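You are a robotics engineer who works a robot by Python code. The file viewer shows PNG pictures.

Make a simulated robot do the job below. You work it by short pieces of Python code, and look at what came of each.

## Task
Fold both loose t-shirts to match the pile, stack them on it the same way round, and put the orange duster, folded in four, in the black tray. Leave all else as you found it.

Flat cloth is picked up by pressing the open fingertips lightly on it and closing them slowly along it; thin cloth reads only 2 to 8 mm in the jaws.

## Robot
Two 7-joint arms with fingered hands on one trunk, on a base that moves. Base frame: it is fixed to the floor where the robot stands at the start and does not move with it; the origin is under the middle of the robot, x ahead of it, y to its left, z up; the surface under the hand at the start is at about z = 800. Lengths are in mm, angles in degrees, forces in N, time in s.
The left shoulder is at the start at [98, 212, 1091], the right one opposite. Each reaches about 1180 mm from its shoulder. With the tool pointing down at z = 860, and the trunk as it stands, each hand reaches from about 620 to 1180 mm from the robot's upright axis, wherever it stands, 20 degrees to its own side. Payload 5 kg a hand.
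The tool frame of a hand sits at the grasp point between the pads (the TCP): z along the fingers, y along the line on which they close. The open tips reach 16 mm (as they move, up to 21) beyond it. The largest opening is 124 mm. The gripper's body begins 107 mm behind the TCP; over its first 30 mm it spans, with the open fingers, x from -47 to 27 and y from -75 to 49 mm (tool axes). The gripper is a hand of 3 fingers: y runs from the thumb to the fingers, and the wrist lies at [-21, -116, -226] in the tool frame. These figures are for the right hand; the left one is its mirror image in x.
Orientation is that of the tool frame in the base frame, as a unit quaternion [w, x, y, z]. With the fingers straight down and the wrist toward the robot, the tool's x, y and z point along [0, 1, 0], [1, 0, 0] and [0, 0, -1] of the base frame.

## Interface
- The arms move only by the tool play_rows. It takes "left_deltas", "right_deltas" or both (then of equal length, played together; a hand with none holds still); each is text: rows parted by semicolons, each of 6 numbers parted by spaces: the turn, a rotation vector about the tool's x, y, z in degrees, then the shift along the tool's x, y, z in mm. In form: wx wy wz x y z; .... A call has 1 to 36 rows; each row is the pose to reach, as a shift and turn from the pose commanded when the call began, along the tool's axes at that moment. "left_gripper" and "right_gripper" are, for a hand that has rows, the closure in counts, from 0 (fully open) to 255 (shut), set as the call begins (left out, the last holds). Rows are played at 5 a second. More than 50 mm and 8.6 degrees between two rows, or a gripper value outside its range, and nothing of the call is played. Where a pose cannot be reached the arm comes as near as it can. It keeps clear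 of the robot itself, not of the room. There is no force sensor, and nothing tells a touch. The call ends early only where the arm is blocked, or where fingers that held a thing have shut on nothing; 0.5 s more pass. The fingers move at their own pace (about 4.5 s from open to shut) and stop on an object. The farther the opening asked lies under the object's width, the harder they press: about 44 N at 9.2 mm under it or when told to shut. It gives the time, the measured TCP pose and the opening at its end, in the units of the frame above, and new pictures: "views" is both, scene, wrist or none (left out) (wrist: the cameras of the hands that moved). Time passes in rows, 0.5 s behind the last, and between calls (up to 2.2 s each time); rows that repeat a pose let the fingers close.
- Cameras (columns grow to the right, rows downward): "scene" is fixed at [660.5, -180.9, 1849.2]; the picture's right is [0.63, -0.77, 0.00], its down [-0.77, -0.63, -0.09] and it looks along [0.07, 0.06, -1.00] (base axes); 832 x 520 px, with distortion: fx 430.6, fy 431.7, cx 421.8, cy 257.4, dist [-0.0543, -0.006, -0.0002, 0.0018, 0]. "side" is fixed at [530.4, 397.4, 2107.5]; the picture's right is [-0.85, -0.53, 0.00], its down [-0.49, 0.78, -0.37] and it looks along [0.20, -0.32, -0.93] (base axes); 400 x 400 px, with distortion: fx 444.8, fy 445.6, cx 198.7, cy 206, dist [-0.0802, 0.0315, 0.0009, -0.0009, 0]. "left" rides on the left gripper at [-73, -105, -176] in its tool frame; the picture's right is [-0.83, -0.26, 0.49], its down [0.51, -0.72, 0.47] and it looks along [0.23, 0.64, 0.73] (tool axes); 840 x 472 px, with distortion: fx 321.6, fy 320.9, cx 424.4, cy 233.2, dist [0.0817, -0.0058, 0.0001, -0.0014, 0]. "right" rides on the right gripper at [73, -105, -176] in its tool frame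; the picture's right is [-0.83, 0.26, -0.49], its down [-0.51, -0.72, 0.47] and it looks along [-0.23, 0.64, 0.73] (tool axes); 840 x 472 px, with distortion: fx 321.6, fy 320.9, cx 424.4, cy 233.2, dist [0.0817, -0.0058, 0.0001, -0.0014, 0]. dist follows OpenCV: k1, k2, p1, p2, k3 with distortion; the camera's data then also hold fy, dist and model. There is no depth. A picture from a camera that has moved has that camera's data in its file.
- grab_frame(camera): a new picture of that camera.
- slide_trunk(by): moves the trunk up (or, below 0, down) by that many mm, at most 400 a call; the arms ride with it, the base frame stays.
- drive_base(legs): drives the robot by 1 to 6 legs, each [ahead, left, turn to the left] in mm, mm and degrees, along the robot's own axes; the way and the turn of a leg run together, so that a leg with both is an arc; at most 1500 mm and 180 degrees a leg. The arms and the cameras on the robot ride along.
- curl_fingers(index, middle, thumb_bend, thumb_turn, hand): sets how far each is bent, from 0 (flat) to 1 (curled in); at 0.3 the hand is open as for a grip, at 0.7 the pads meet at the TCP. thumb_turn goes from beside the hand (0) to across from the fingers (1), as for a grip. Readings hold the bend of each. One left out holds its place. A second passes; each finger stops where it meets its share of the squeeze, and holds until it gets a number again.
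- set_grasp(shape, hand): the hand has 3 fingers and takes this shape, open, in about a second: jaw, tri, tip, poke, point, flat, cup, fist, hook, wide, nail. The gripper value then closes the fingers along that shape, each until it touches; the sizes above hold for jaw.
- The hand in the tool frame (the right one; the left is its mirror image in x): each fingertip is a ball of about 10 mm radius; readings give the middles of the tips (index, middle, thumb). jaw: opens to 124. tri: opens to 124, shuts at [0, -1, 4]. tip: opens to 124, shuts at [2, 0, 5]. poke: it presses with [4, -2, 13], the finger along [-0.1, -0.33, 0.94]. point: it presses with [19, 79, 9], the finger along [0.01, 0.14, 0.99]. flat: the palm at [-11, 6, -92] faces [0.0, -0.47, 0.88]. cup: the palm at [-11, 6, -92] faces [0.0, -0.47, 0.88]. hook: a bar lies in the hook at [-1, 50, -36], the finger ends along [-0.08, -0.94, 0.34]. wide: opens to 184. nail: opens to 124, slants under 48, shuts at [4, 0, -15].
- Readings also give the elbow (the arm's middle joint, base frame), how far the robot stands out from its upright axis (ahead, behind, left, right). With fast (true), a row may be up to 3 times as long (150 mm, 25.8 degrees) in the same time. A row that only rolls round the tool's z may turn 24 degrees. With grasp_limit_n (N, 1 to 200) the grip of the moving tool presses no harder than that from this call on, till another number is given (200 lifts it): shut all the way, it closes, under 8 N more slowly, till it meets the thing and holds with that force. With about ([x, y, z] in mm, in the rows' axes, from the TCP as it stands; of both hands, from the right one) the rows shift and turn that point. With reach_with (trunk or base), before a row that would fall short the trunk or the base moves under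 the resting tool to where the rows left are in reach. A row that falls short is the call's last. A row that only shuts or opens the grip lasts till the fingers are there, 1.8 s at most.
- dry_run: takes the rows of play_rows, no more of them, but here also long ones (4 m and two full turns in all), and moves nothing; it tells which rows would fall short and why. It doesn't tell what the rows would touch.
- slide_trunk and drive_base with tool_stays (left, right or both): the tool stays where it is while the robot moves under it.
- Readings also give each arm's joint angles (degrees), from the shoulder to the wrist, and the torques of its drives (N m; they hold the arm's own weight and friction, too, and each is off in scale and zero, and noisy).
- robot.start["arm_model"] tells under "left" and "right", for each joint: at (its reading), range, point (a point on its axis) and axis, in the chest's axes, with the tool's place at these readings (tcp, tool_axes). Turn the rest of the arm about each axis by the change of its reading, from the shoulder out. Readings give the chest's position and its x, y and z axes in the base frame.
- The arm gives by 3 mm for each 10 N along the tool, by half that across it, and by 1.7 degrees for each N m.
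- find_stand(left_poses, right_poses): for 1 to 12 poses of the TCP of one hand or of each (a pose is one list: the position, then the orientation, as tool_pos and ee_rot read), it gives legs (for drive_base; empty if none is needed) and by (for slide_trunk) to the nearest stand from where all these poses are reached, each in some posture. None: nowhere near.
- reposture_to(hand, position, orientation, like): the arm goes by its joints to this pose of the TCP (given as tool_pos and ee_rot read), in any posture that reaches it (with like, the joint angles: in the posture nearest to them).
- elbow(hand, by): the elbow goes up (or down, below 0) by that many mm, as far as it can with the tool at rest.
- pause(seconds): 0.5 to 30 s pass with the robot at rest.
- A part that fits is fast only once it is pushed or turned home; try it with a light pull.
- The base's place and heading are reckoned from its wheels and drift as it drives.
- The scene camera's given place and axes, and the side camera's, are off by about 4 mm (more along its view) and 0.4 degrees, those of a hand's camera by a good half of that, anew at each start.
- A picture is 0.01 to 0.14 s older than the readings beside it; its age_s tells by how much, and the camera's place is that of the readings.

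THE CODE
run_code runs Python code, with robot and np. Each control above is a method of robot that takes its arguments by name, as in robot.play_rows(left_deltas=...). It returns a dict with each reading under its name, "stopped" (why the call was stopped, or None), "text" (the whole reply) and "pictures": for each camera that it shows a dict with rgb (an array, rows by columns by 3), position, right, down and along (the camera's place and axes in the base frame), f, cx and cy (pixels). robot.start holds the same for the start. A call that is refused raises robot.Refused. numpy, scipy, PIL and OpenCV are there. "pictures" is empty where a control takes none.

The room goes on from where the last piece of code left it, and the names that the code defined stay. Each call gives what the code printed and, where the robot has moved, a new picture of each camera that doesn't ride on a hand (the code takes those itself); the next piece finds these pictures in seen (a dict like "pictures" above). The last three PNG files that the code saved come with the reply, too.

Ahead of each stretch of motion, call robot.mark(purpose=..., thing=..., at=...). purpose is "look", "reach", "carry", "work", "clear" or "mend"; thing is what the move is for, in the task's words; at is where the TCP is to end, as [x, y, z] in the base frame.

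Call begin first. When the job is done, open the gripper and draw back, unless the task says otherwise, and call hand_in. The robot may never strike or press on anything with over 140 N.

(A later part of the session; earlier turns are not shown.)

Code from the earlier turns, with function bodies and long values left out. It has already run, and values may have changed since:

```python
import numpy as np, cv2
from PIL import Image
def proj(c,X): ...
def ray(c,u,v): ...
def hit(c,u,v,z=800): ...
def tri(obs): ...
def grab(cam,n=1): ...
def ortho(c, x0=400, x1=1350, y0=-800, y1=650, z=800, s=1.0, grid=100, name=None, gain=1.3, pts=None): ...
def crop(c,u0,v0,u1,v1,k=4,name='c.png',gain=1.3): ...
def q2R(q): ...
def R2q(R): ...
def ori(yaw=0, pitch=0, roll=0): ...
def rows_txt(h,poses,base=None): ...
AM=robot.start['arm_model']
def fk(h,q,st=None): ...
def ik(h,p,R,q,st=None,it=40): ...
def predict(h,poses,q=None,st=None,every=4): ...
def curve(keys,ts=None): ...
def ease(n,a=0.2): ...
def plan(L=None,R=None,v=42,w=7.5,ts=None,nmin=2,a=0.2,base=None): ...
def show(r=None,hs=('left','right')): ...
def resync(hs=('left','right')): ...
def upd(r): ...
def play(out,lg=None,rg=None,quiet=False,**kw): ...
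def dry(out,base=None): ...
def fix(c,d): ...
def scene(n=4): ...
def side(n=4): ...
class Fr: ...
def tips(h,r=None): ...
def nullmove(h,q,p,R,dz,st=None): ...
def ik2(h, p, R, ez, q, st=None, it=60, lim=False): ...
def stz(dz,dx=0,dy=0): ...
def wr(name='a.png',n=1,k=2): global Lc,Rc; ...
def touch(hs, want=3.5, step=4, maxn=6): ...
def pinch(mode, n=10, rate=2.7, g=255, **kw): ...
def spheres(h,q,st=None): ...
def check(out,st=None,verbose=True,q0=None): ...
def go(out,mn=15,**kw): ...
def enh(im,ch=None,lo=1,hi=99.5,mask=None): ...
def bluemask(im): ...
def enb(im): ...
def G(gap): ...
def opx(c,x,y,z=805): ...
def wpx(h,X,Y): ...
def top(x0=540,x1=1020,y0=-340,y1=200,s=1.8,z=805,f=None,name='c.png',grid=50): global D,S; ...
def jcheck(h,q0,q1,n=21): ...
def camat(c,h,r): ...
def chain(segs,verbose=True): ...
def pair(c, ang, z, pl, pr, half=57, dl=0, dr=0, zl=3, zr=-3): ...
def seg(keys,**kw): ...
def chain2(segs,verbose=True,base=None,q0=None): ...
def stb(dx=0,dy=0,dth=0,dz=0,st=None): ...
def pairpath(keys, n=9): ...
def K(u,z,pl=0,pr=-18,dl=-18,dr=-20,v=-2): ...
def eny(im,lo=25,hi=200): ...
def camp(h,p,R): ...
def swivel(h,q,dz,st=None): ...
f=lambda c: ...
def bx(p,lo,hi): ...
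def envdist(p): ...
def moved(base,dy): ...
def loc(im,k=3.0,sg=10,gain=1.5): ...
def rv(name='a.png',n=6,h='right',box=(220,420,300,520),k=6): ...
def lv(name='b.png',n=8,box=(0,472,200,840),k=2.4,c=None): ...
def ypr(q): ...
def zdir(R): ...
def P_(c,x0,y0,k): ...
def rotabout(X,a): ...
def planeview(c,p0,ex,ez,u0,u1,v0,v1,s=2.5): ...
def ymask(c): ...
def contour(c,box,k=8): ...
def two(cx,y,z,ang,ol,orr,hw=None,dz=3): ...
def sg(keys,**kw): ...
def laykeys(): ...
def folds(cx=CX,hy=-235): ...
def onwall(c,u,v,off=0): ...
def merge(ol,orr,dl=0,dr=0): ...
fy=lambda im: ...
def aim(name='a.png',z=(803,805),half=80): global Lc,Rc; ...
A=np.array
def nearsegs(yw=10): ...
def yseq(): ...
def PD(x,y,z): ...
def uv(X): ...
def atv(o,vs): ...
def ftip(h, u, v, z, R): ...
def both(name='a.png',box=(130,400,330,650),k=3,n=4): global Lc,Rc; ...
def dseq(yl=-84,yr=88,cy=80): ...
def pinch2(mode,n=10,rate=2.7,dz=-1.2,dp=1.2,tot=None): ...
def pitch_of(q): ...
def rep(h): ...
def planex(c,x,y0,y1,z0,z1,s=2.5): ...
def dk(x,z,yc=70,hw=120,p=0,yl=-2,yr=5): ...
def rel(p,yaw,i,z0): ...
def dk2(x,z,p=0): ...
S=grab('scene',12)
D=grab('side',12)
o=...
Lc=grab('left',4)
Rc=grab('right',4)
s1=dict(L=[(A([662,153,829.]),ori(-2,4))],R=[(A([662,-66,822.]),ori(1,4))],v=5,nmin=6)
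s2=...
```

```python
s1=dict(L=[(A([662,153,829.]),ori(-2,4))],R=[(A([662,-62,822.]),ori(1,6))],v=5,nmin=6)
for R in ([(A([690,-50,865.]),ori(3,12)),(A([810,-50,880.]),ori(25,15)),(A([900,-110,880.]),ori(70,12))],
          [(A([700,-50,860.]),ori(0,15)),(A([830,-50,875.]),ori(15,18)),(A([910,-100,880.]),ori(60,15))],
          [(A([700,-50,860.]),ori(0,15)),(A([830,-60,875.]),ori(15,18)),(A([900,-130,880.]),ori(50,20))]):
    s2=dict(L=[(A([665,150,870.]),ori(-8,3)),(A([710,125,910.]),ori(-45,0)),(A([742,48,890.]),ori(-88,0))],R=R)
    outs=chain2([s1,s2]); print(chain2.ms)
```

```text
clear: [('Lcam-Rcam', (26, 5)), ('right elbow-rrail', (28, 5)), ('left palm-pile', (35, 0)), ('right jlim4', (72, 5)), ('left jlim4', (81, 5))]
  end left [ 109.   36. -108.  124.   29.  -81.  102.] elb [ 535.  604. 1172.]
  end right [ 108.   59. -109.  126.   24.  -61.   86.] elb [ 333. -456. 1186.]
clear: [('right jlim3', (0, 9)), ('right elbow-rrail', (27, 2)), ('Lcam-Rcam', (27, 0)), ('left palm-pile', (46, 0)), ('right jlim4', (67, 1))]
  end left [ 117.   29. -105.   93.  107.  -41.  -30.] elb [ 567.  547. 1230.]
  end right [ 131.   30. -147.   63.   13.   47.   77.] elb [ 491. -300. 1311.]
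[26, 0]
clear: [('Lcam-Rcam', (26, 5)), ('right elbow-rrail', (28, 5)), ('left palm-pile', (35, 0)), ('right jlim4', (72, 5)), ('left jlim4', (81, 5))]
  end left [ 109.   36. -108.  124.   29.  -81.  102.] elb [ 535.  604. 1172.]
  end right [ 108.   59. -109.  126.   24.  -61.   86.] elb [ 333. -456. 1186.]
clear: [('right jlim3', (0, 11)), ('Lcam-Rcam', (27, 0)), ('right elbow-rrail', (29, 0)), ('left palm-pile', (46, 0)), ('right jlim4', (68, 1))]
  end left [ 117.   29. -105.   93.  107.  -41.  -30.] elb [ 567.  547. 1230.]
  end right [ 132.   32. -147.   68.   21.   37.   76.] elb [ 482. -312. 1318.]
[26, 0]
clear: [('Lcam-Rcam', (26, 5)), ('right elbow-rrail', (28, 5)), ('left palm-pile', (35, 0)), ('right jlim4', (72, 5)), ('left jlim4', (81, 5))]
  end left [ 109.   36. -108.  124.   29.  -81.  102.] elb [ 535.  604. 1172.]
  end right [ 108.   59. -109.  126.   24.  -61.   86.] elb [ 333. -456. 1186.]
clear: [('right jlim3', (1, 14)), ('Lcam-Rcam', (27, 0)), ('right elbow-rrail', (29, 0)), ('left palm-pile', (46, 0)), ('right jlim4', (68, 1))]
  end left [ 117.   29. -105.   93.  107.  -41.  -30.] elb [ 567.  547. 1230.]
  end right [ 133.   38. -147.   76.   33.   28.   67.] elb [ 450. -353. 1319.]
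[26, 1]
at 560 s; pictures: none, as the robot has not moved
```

```python
o1=plan(**s1); check(o1,verbose=False); q1=dict(check.q); b1={h:o1[h][-1] for h in o1}
res=[]
for x,y,z,yw,p in [(800,-130,880,20,0),(820,-140,870,20,5),(850,-150,870,10,0),(850,-150,870,30,-5),(880,-150,870,0,0),(880,-130,870,40,-10),(900,-130,870,60,-15),(860,-120,860,70,-10),(840,-140,860,60,-5),(900,-170,860,0,10)]:
    R=[(A([690,-55,858.]),ori(2,9)),(A([770,-70,866.]),ori(yw*.4,(p+9)/2)),(A([x,y,z+0.]),ori(yw,p))]
    s2=dict(L=[(A([665,152,870.]),ori(-8,3)),(A([710,125,910.]),ori(-45,0)),(A([742,48,890.]),ori(-88,0))],R=R)
    o=plan(base=b1,**s2); print((x,y,z,yw,p)); check(o,q0=q1)
```

```text
(800, -130, 880, 20, 0)
clear: [('right elbow-rrail', (27, 1)), ('Lcam-Rcam', (31, 0)), ('left palm-pile', (46, 0)), ('right jlim4', (70, 1)), ('left jlim4', (74, 1))]
  end left [ 117.   29. -105.   93.  107.  -41.  -30.] elb [ 567.  547. 1230.]
  end right [ 122.   55. -114.  101.   68.  -37.   35.] elb [ 365. -439. 1256.]
(820, -140, 870, 20, 5)
clear: [('right elbow-rrail', (27, 1)), ('Lcam-Rcam', (30, 0)), ('left palm-pile', (46, 0)), ('right jlim4', (70, 1)), ('left jlim4', (74, 1))]
  end left [ 117.   29. -105.   93.  107.  -41.  -30.] elb [ 567.  547. 1230.]
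  end right [ 122.   55. -116.   99.   63.  -30.   38.] elb [ 363. -440. 1251.]
(850, -150, 870, 10, 0)
clear: [('right elbow-rrail', (27, 1)), ('Lcam-Rcam', (30, 0)), ('left palm-pile', (46, 0)), ('right jlim4', (70, 1)), ('left jlim4', (74, 1))]
  end left [ 117.   29. -105.   93.  107.  -41.  -30.] elb [ 567.  547. 1230.]
  end right [ 119.   51. -111.   94.   64.  -40.   44.] elb [ 390. -421. 1241.]
(850, -150, 870, 30, -5)
clear: [('right elbow-rrail', (27, 1)), ('Lcam-Rcam', (30, 0)), ('left palm-pile', (46, 0)), ('right jlim4', (70, 1)), ('left jlim4', (74, 1))]
  end left [ 117.   29. -105.   93.  107.  -41.  -30.] elb [ 567.  547. 1230.]
  end right [ 121.   49. -112.   86.   92.  -39.    3.] elb [ 405. -408. 1249.]
(880, -150, 870, 0, 0)
clear: [('right elbow-rrail', (27, 1)), ('Lcam-Rcam', (30, 0)), ('left palm-pile', (46, 0)), ('Lpalm-Rcam', (67, 10)), ('right jlim4', (70, 1))]
  end left [ 117.   29. -105.   93.  107.  -41.  -30.] elb [ 567.  547. 1230.]
  end right [ 117.   48. -108.   90.   59.  -46.   55.] elb [ 411. -402. 1231.]
(880, -130, 870, 40, -10)
clear: [('right elbow-rrail', (27, 1)), ('Lcam-Rcam', (30, 0)), ('left palm-pile', (46, 0)), ('right jlim4', (70, 1)), ('left jlim4', (74, 1))]
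  end left [ 117.   29. -105.   93.  107.  -41.  -30.] elb [ 567.  547. 1230.]
  end right [ 118.   42. -108.   75.  102.  -47.  -15.] elb [ 447. -366. 1237.]
(900, -130, 870, 60, -15)
clear: [('right elbow-rrail', (27, 1)), ('Lcam-Rcam', (29, 0)), ('left palm-pile', (46, 0)), ('right wrist-towelW', (68, 14)), ('right jlim4', (71, 0))]
  end left [ 117.   29. -105.   93.  107.  -41.  -30.] elb [ 567.  547. 1230.]
  end right [ 116.   35. -105.   62.  112.  -59.  -43.] elb [ 483. -320. 1225.]
(860, -120, 860, 70, -10)
clear: [('right elbow-rrail', (27, 1)), ('Lcam-Rcam', (28, 0)), ('left palm-pile', (45, 0)), ('right jlim4', (71, 1)), ('left jlim4', (75, 2))]
  end left [ 117.   29. -105.   93.  107.  -41.  -30.] elb [ 567.  547. 1229.]
  end right [ 115.   40. -106.   71.  117.  -56.  -53.] elb [ 457. -354. 1221.]
(840, -140, 860, 60, -5)
clear: [('right elbow-rrail', (27, 1)), ('Lcam-Rcam', (29, 0)), ('left palm-pile', (46, 0)), ('right jlim4', (71, 0)), ('left jlim4', (74, 1))]
  end left [ 117.   29. -105.   93.  107.  -41.  -30.] elb [ 567.  547. 1230.]
  end right [ 116.   47. -107.   78.  116.  -47.  -45.] elb [ 419. -395. 1225.]
(900, -170, 860, 0, 10)
clear: [('right elbow-rrail', (27, 1)), ('Lcam-Rcam', (30, 0)), ('left palm-pile', (46, 0)), ('right jlim4', (71, 1)), ('left jlim4', (74, 1))]
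  end left [ 117.   29. -105.   93.  107.  -41.  -30.] elb [ 567.  547. 1230.]
  end right [ 114.   50. -108.   91.   43.  -39.   66.] elb [ 396. -415. 1215.]
at 560 s; pictures: none, as the robot has not moved
```

```python
robot.mark(purpose='clear',thing='orange duster',at=[662,153,829])
go(plan(**s1),mn=24,lg=G(26),rg=G(26),quiet=True)
s2=dict(L=[(A([665,152,870.]),ori(-8,3)),(A([710,125,910.]),ori(-45,0)),(A([742,48,890.]),ori(-88,0))],R=[(A([690,-55,858.]),ori(2,9)),(A([770,-72,868.]),ori(28,1)),(A([870,-130,865.]),ori(70,-8))])
robot.mark(purpose='reach',thing='orange duster',at=[742,48,890])
go(plan(**s2),mn=24,lg=G(60))
top(600,920,-160,280,s=2.1,name='t202.png')
Lc=grab('left',4);Rc=grab('right',4)
Image.fromarray(np.vstack([Lc['rgb'],Rc['rgb']])).save('w202.png')
```

```text
clear: [('Lcam-Rcam', (26, 5)), ('right elbow-rrail', (28, 5)), ('left palm-pile', (35, 0)), ('right jlim4', (72, 5)), ('left jlim4', (81, 5))]
  end left [ 109.   36. -108.  124.   29.  -81.  102.] elb [ 535.  604. 1172.]
  end right [ 108.   59. -109.  126.   24.  -61.   86.] elb [ 333. -456. 1186.]
clear: [('right elbow-rrail', (27, 1)), ('Lcam-Rcam', (28, 0)), ('left palm-pile', (45, 0)), ('right jlim4', (72, 1)), ('left jlim4', (75, 2))]
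  end left [ 117.   29. -105.   93.  107.  -41.  -30.] elb [ 566.  546. 1231.]
  end right [ 115.   40. -104.   68.  119.  -56.  -57.] elb [ 456. -354. 1218.]
t 565.1 rows 16
left pos [741.2  48.  891.2] err [-0.8  0.   1.2] rerr [-0.3 -0.2  0.4] gap 56.3 elb [ 566.  548. 1225.]
   tips [[-9.1, 38.9, 4.2], [14.9, 38.3, 5.5], [0.5, -39.6, 4.2]] z [887.3 885.9 886.8] q [ 116.   29. -104.   93.  107.  -42.  -31.] tq [42.75, 4.07, 18.35, 3.87, 0.39, 0.91, 0.21]
right pos [ 870.3 -129.9  864.1] err [ 0.3  0.1 -0.9] rerr [ 0.1 -0.1 -0.3] gap 26.9 elb [ 457. -354. 1216.]
   tips [[8.4, 22.4, 5.2], [-16.2, 23.6, 5.3], [-0.2, -23.6, 2.9]] z [855.8 855.5 864.6] q [ 114.   40. -104.   68.  119.  -57.  -57.] tq [47.97, -1.48, 13.99, -4.53, 0.96, 0.33, 0.1]
at 565 s; pictures: scene, side, t202.png, w202.png
```

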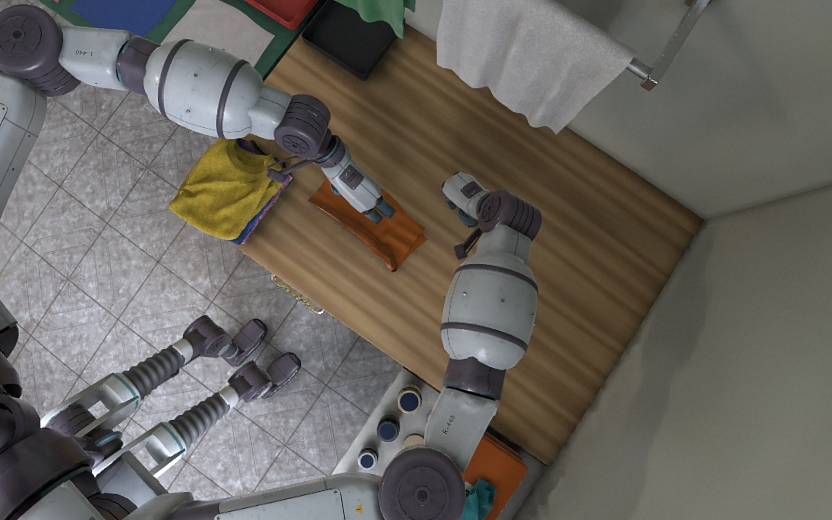

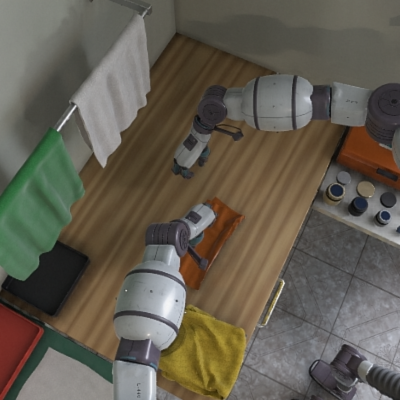

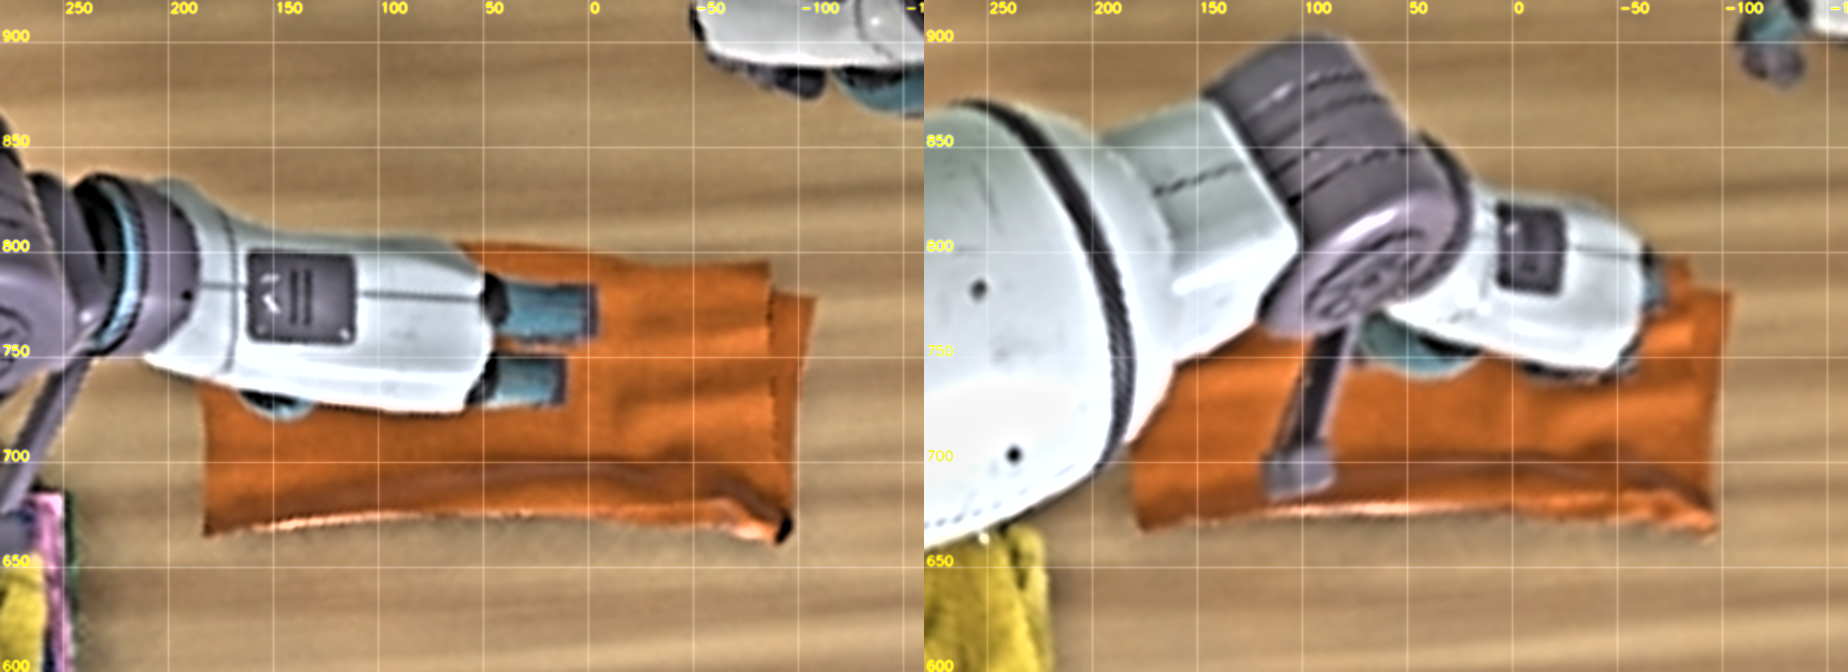

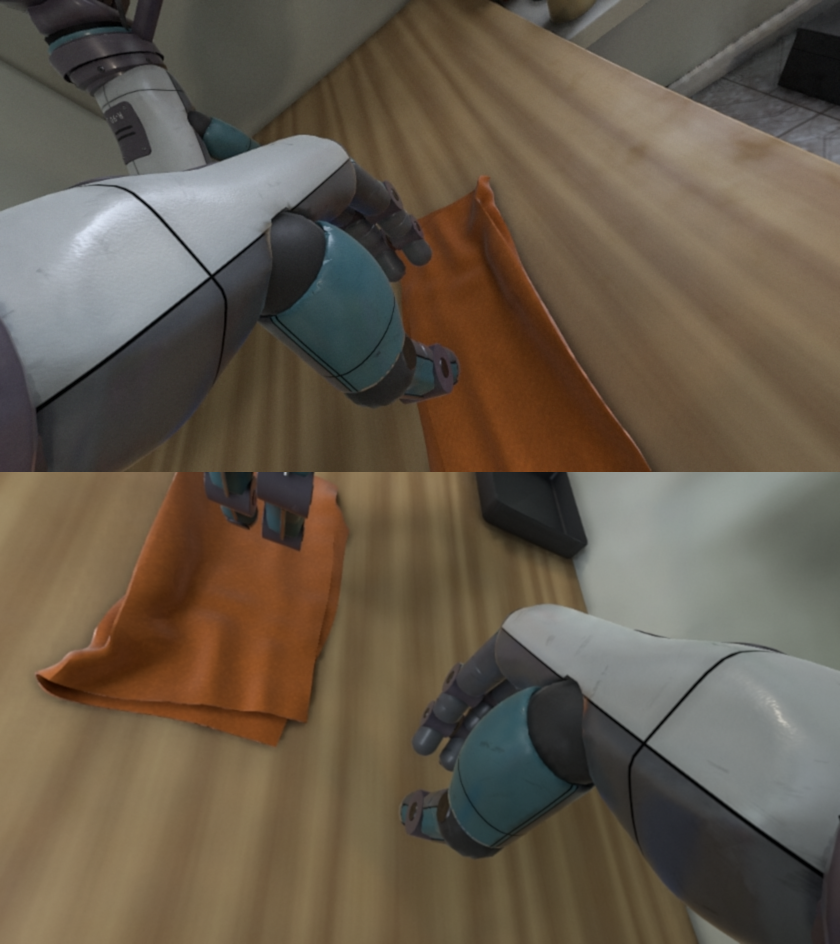

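```python
Lc=grab('left',6);Rc=grab('right',6)
Image.fromarray(loc(cv2.resize(Rc['rgb'][0:300,20:380],None,fx=4,fy=4,interpolation=cv2.INTER_CUBIC),1,25,1.3)).save('r203.png')
Image.fromarray(loc(cv2.resize(Lc['rgb'][160:472,380:680],None,fx=3.5,fy=3.5,interpolation=cv2.INTER_CUBIC),1,25,1.3)).save('l203.png')
Image.fromarray(np.hstack([loc(ortho(c,620,860,-150,240,z=806,s=2.3,grid=50,gain=1),1,25,1.3) for c in (Lc,Rc)])).save('o203.png')
```

```text
at 565 s; pictures: r203.png, l203.png, o203.png
```

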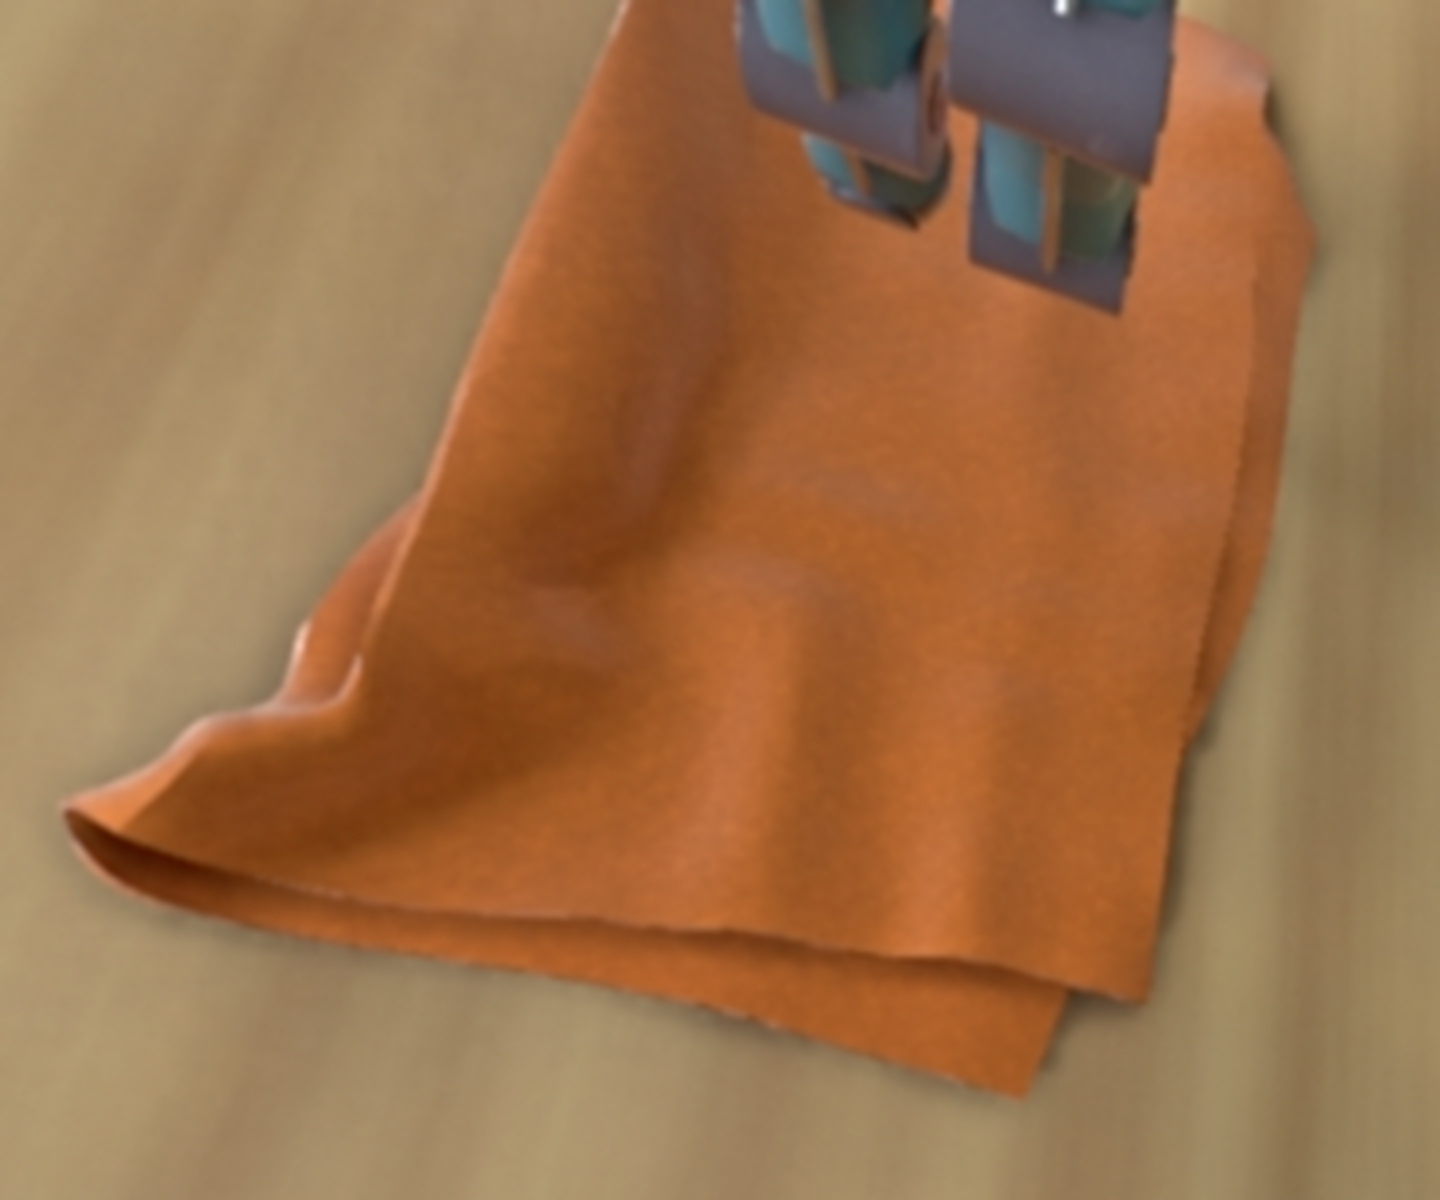

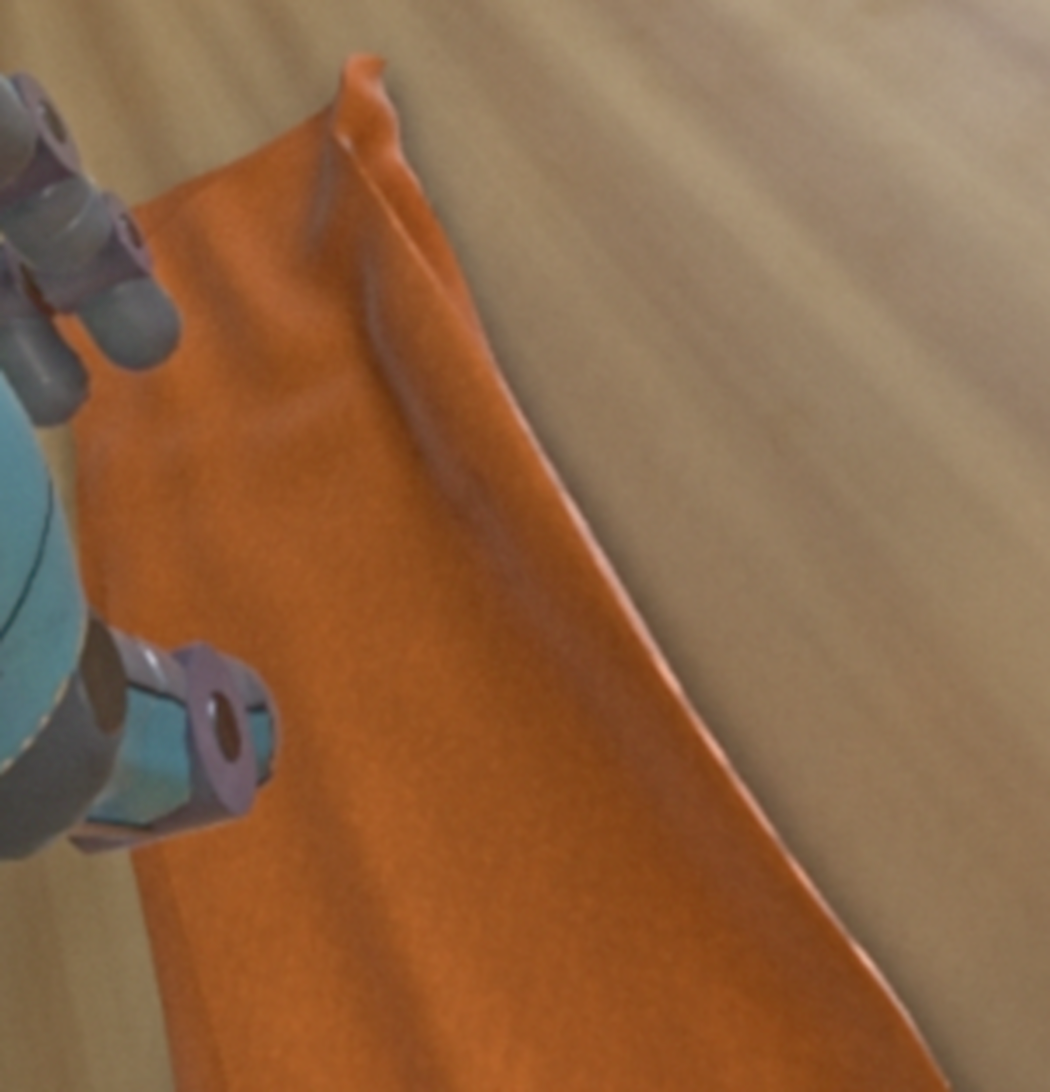

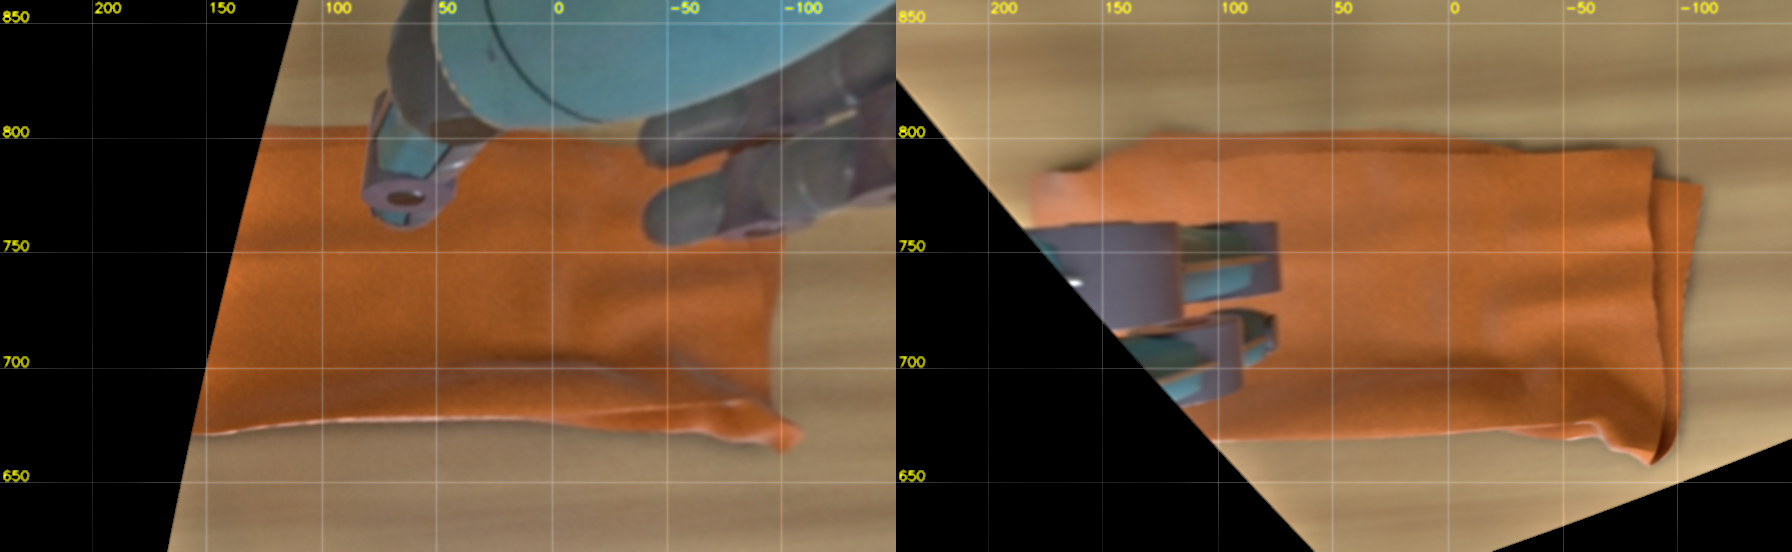

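```python
robot.mark(purpose='reach',thing='orange duster',at=[733,42,817])
go(plan(L=[(A([734,42,819.]),ori(-89,0))],v=22),quiet=True)
touch(['left'],want=4.0)
robot.mark(purpose='work',thing='orange duster',at=[733,42,816])
pinch2({'left':0},n=13,dz=-1,dp=0)
Lc=grab('left',4);Rc=grab('right',4)
Image.fromarray(loc(cv2.resize(Rc['rgb'][0:300,20:380],None,fx=3,fy=3,interpolation=cv2.INTER_CUBIC),1,25,1.3)).save('r204.png')
Image.fromarray(loc(cv2.resize(Lc['rgb'][130:472,330:680],None,fx=3,fy=3,interpolation=cv2.INTER_CUBIC),1,25,1.3)).save('l204.png')
```

```text
clear: [('left palm-table', (87, 3)), ('left cam-pile', (107, 3)), ('left wrist-pile', (112, 3)), ('left fore-pile', (114, 3)), ('left palm-pile', (119, 3))]
  end left [ 111.   27. -106.   90.  104.  -38.  -32.] elb [ 568.  534. 1188.]
{'left': (817.4, np.float64(2.4))}
{'left': (817.2, np.float64(3.8))}
t 572.7 rows 13
left pos [733.2  41.3 817.9] err [-0.8 -0.7  5.5] rerr [-0.2  0.1  0.2] gap 0.0 elb [ 568.  534. 1188.]
   tips [[-8.5, 7.9, 5.1], [15.3, 3.4, 5.9], [-0.1, -12.5, 3.9]] z [812.8 812.  813.9] q [ 111.   27. -106.   90.  105.  -38.  -33.] tq [37.72, 4.08, 14.46, 3.46, -0.05, 0.08, 0.12]
at 573 s; pictures: scene, side, r204.png, l204.png
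```

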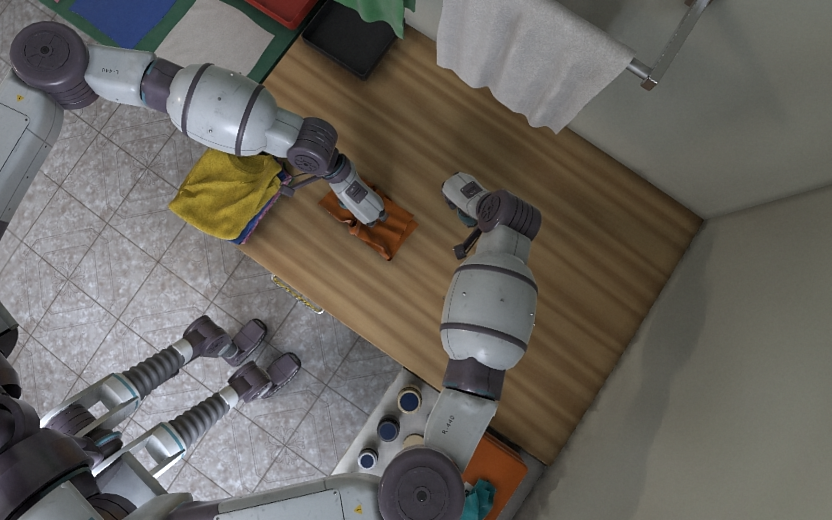

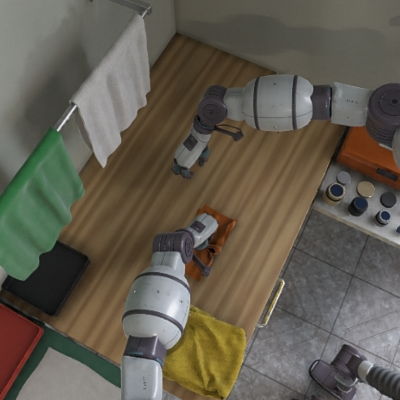

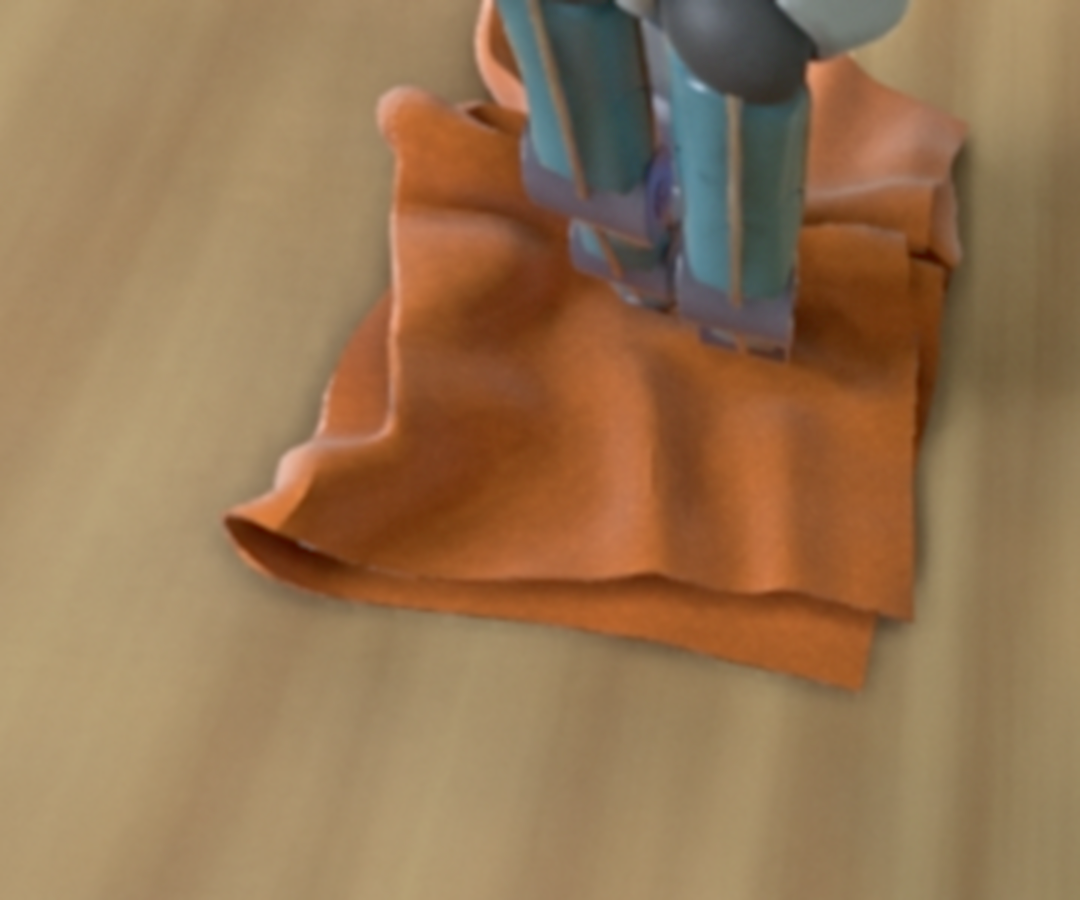

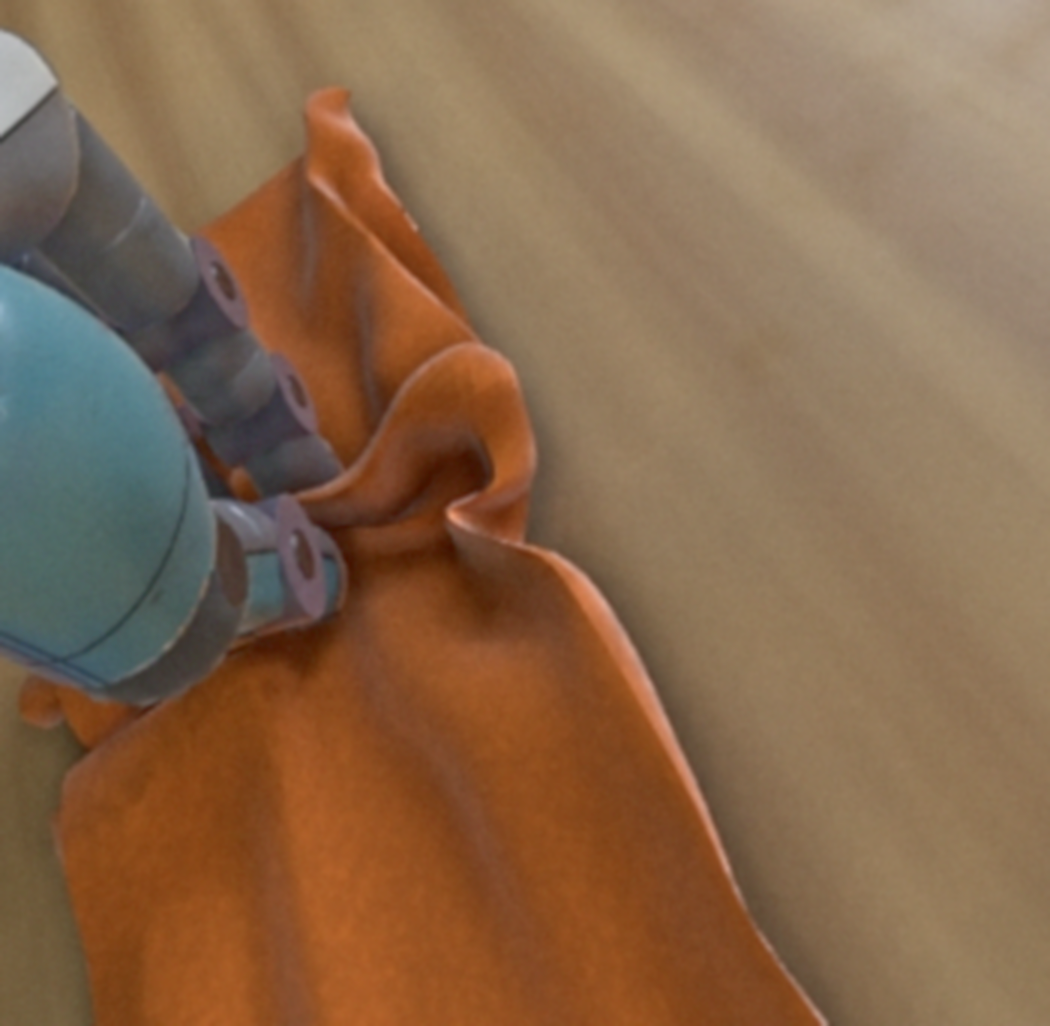

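```python
robot.mark(purpose='work',thing='orange duster',at=[745,55,965])
go(plan(L=[(A([734,42,880.]),ori(-89,0)),(A([745,55,965.]),ori(-85,0))],v=20))
Lc=grab('left',4);Rc=grab('right',4)
Image.fromarray(np.vstack([Lc['rgb'],Rc['rgb']])).save('w205.png')
top(600,920,-160,280,s=2.1,z=890,name='t205.png')
```

```text
clear: [('left palm-table', (88, 0)), ('left cam-pile', (107, 0)), ('left wrist-pile', (113, 0)), ('left fore-pile', (115, 0)), ('left palm-pile', (119, 0))]
  end left [ 122.   31. -103.   95.  108.  -44.  -25.] elb [ 559.  560. 1273.]
t 575.2 rows 10
left pos [744.3  55.3 966.1] err [-0.7  0.3  1.1] rerr [-0.2 -0.1 -0. ] gap 0.0 elb [ 559.  562. 1272.]
   tips [[-8.5, 7.9, 5.1], [15.3, 3.4, 5.9], [-0.1, -12.5, 3.9]] z [961.  960.2 962.2] q [ 122.   31. -103.   96.  108.  -44.  -24.] tq [41.82, 3.48, 18.83, 1.73, 0.28, 1.08, 0.22]
at 577 s; pictures: scene, side, w205.png, t205.png
```

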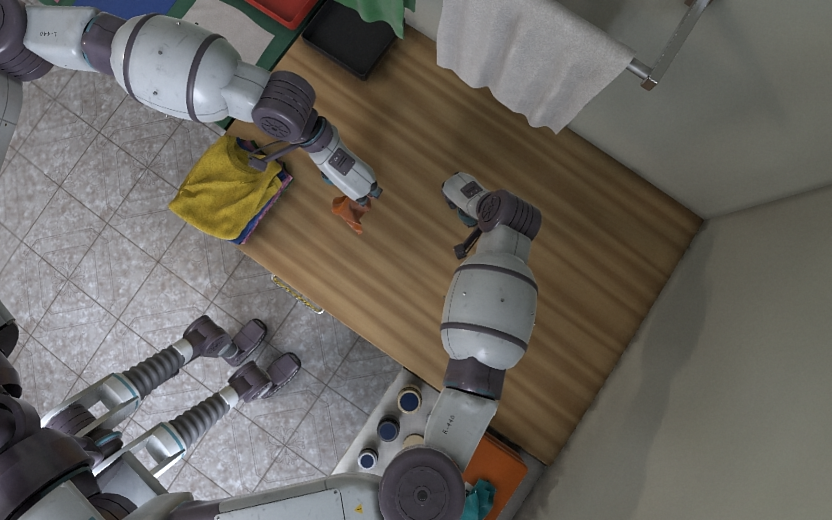

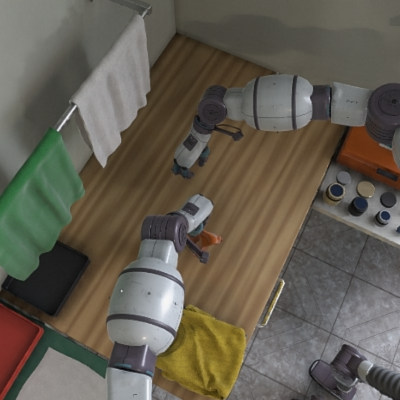

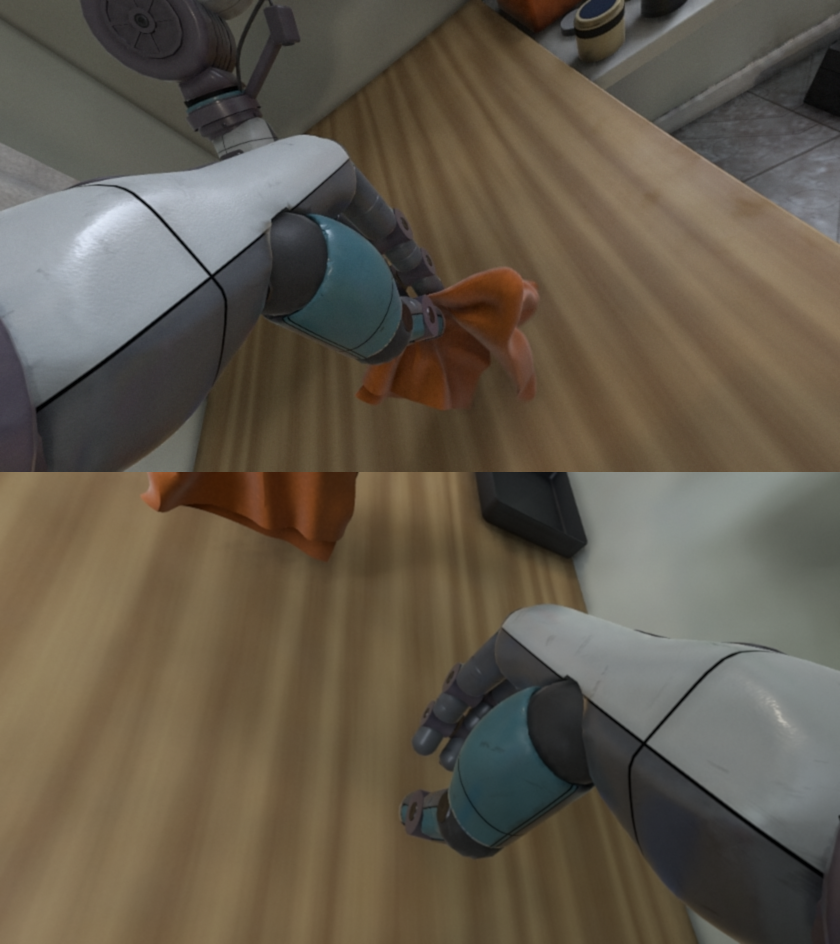

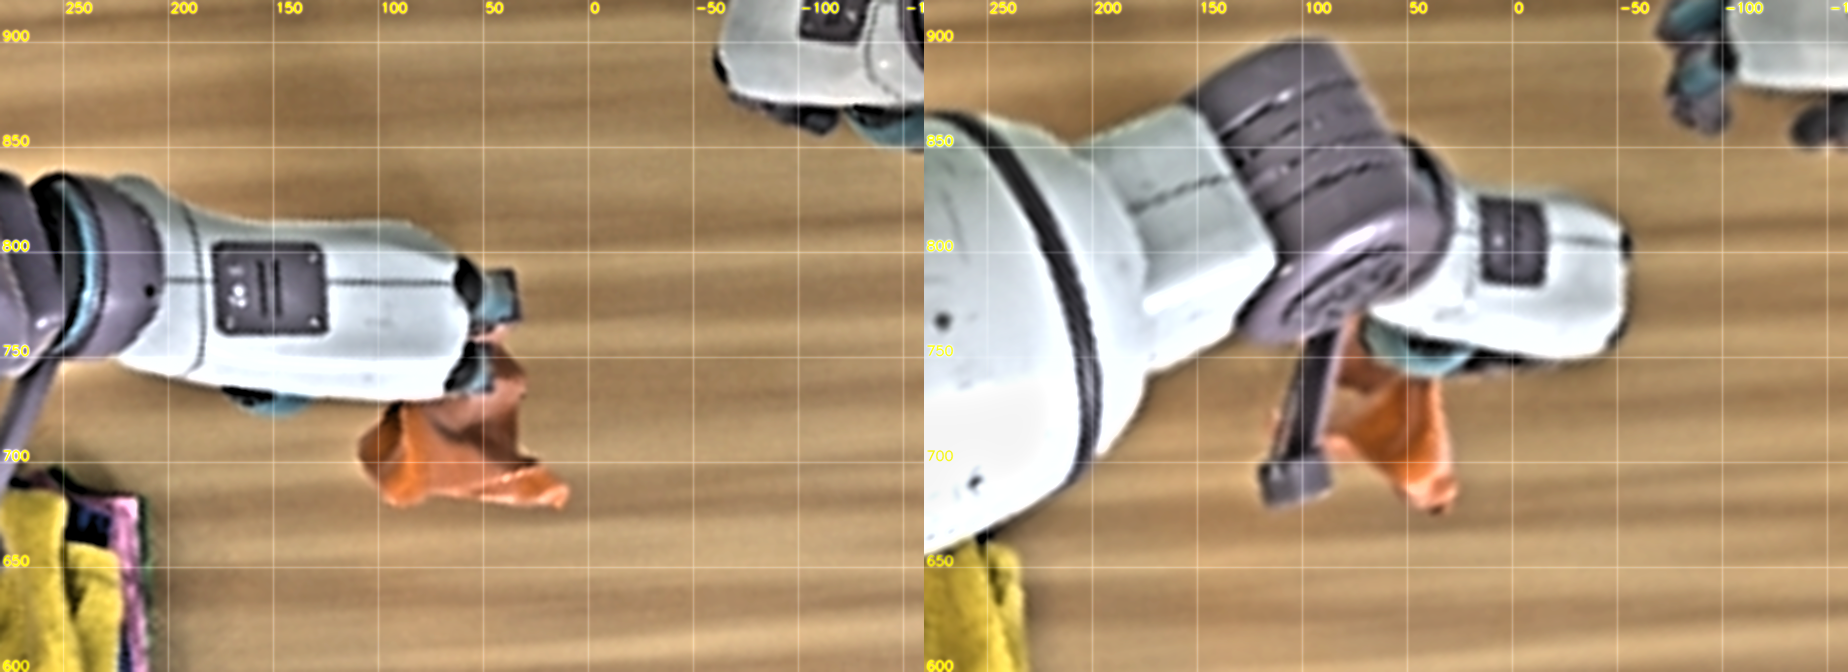

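```python
Lc=grab('left',6);Rc=grab('right',6)
Image.fromarray(loc(cv2.resize(Lc['rgb'][240:440,340:560],None,fx=5,fy=5,interpolation=cv2.INTER_CUBIC),1,25,1.3)).save('l206.png')
Image.fromarray(loc(cv2.resize(Rc['rgb'][0:110,120:380],None,fx=5,fy=5,interpolation=cv2.INTER_CUBIC),1,25,1.3)).save('r206.png')
```

```text
at 577 s; pictures: l206.png, r206.png
```

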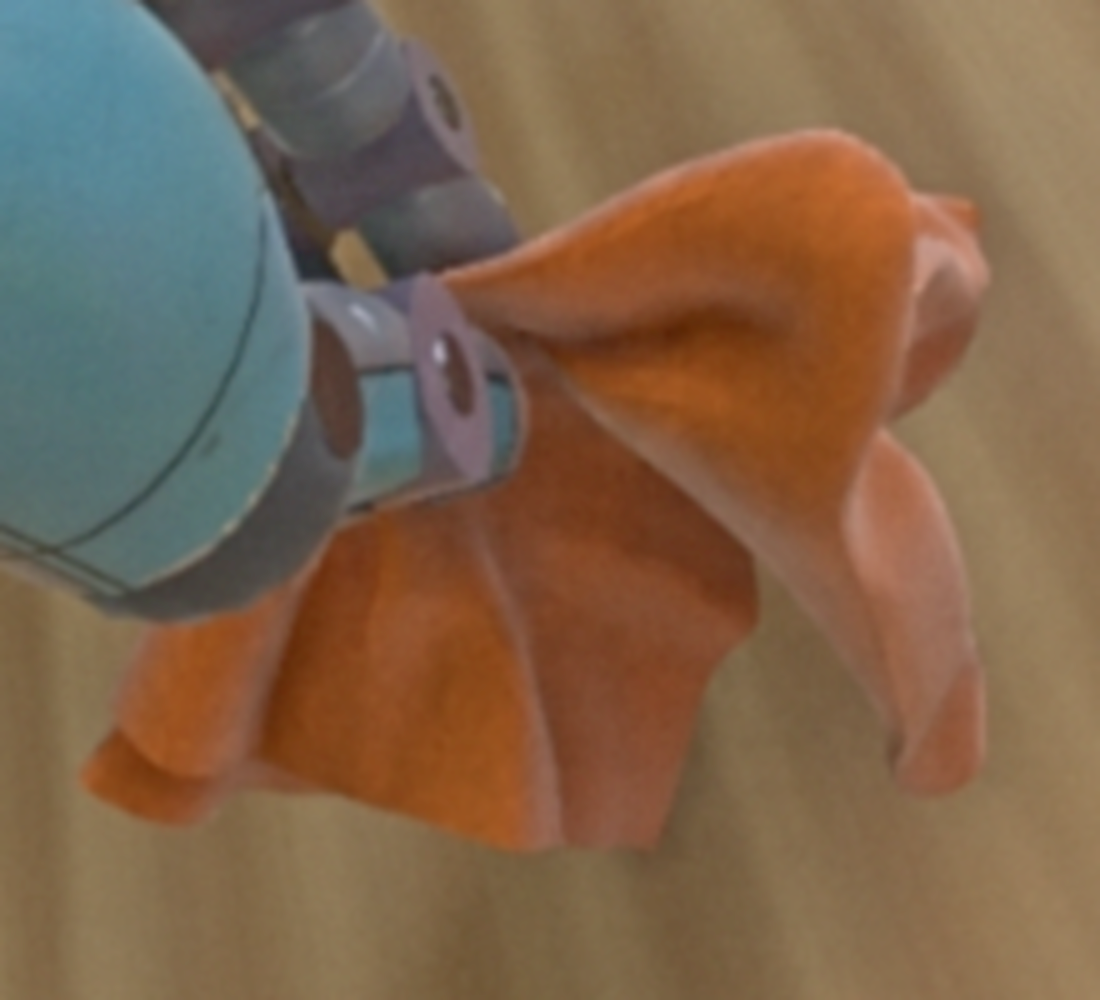

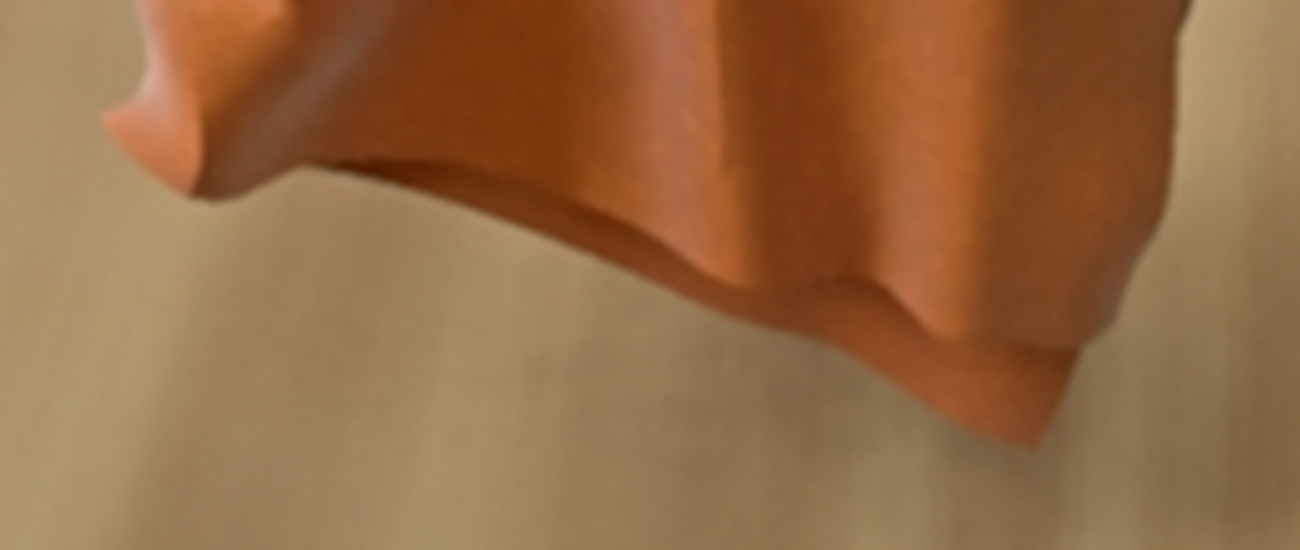

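```python
sg=dict(L=[(A([800,190,975.]),ori(-45,0)),(A([775,330,962.]),ori(-2,0))],v=35)
sg2=dict(L=[(A([815,340,925.]),ori(2,-3)),(A([880,350,865.]),ori(3,-10)),(A([935,356,828.]),ori(3,-16))],v=22)
outs=chain2([sg,sg2]); print(chain2.ms)
print(AM['left']['range'])
```

```text
clear: [('left jlim4', (109, 13)), ('left jlim3', (112, 12)), ('left palm-pile', (144, 13)), ('left palm-towelG', (158, 5)), ('Lpalm-Rpalm', (164, 0))]
  end left [ 135.   53. -119.  117.   55.  -59.   79.] elb [ 444.  719. 1321.]
clear: [('left palm-towelG', (54, 11)), ('left wrist-towelG', (58, 11)), ('left palm-table', (95, 11)), ('left cam-towelG', (98, 11)), ('left palm-ltable', (107, 11))]
  end left [ 120.   35. -118.   73.   83.  -51.   50.] elb [ 543.  599. 1248.]
[109, 54]
[[-66.0, 170.0], [-23.0, 147.0], [-147.0, 147.0], [2.0, 144.0], [-164.0, 164.0], [-115.0, 115.0], [-172.0, 172.0]]
at 577 s; pictures: none, as the robot has not moved
```

```python
robot.mark(purpose='carry',thing='orange duster',at=[935,356,828])
go(plan(**sg),quiet=True)
go(plan(**sg2))
top(720,1060,200,520,s=2.8,z=812,name='t207.png')
Lc=grab('left',4);Rc=grab('right',4)
Image.fromarray(np.vstack([Lc['rgb'],Rc['rgb']])).save('w207.png')
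```

```text
clear: [('left jlim4', (109, 13)), ('left jlim3', (112, 12)), ('left palm-pile', (144, 13)), ('left palm-towelG', (158, 5)), ('Lpalm-Rpalm', (164, 0))]
  end left [ 135.   53. -119.  117.   55.  -59.   79.] elb [ 444.  719. 1321.]
clear: [('left palm-towelG', (54, 11)), ('left wrist-towelG', (58, 11)), ('left palm-table', (95, 11)), ('left cam-towelG', (98, 11)), ('left palm-ltable', (107, 11))]
  end left [ 120.   36. -117.   73.   83.  -52.   50.] elb [ 543.  599. 1247.]
t 583.4 rows 12
left pos [935.2 355.8 828.6] err [ 0.2 -0.2  0.6] rerr [-0.3 -0.1  0.4] gap 0.0 elb [ 542.  601. 1246.]
   tips [[-8.5, 7.9, 5.1], [15.6, 3.8, 4.9], [-0.4, -11.2, 3.5]] z [821.6 822.8 828.3] q [ 120.   36. -117.   73.   83.  -51.   50.] tq [45.43, 2.91, 15.94, 0.05, -0.69, 0.57, 0.22]
at 583 s; pictures: scene, side, t207.png, w207.png
```

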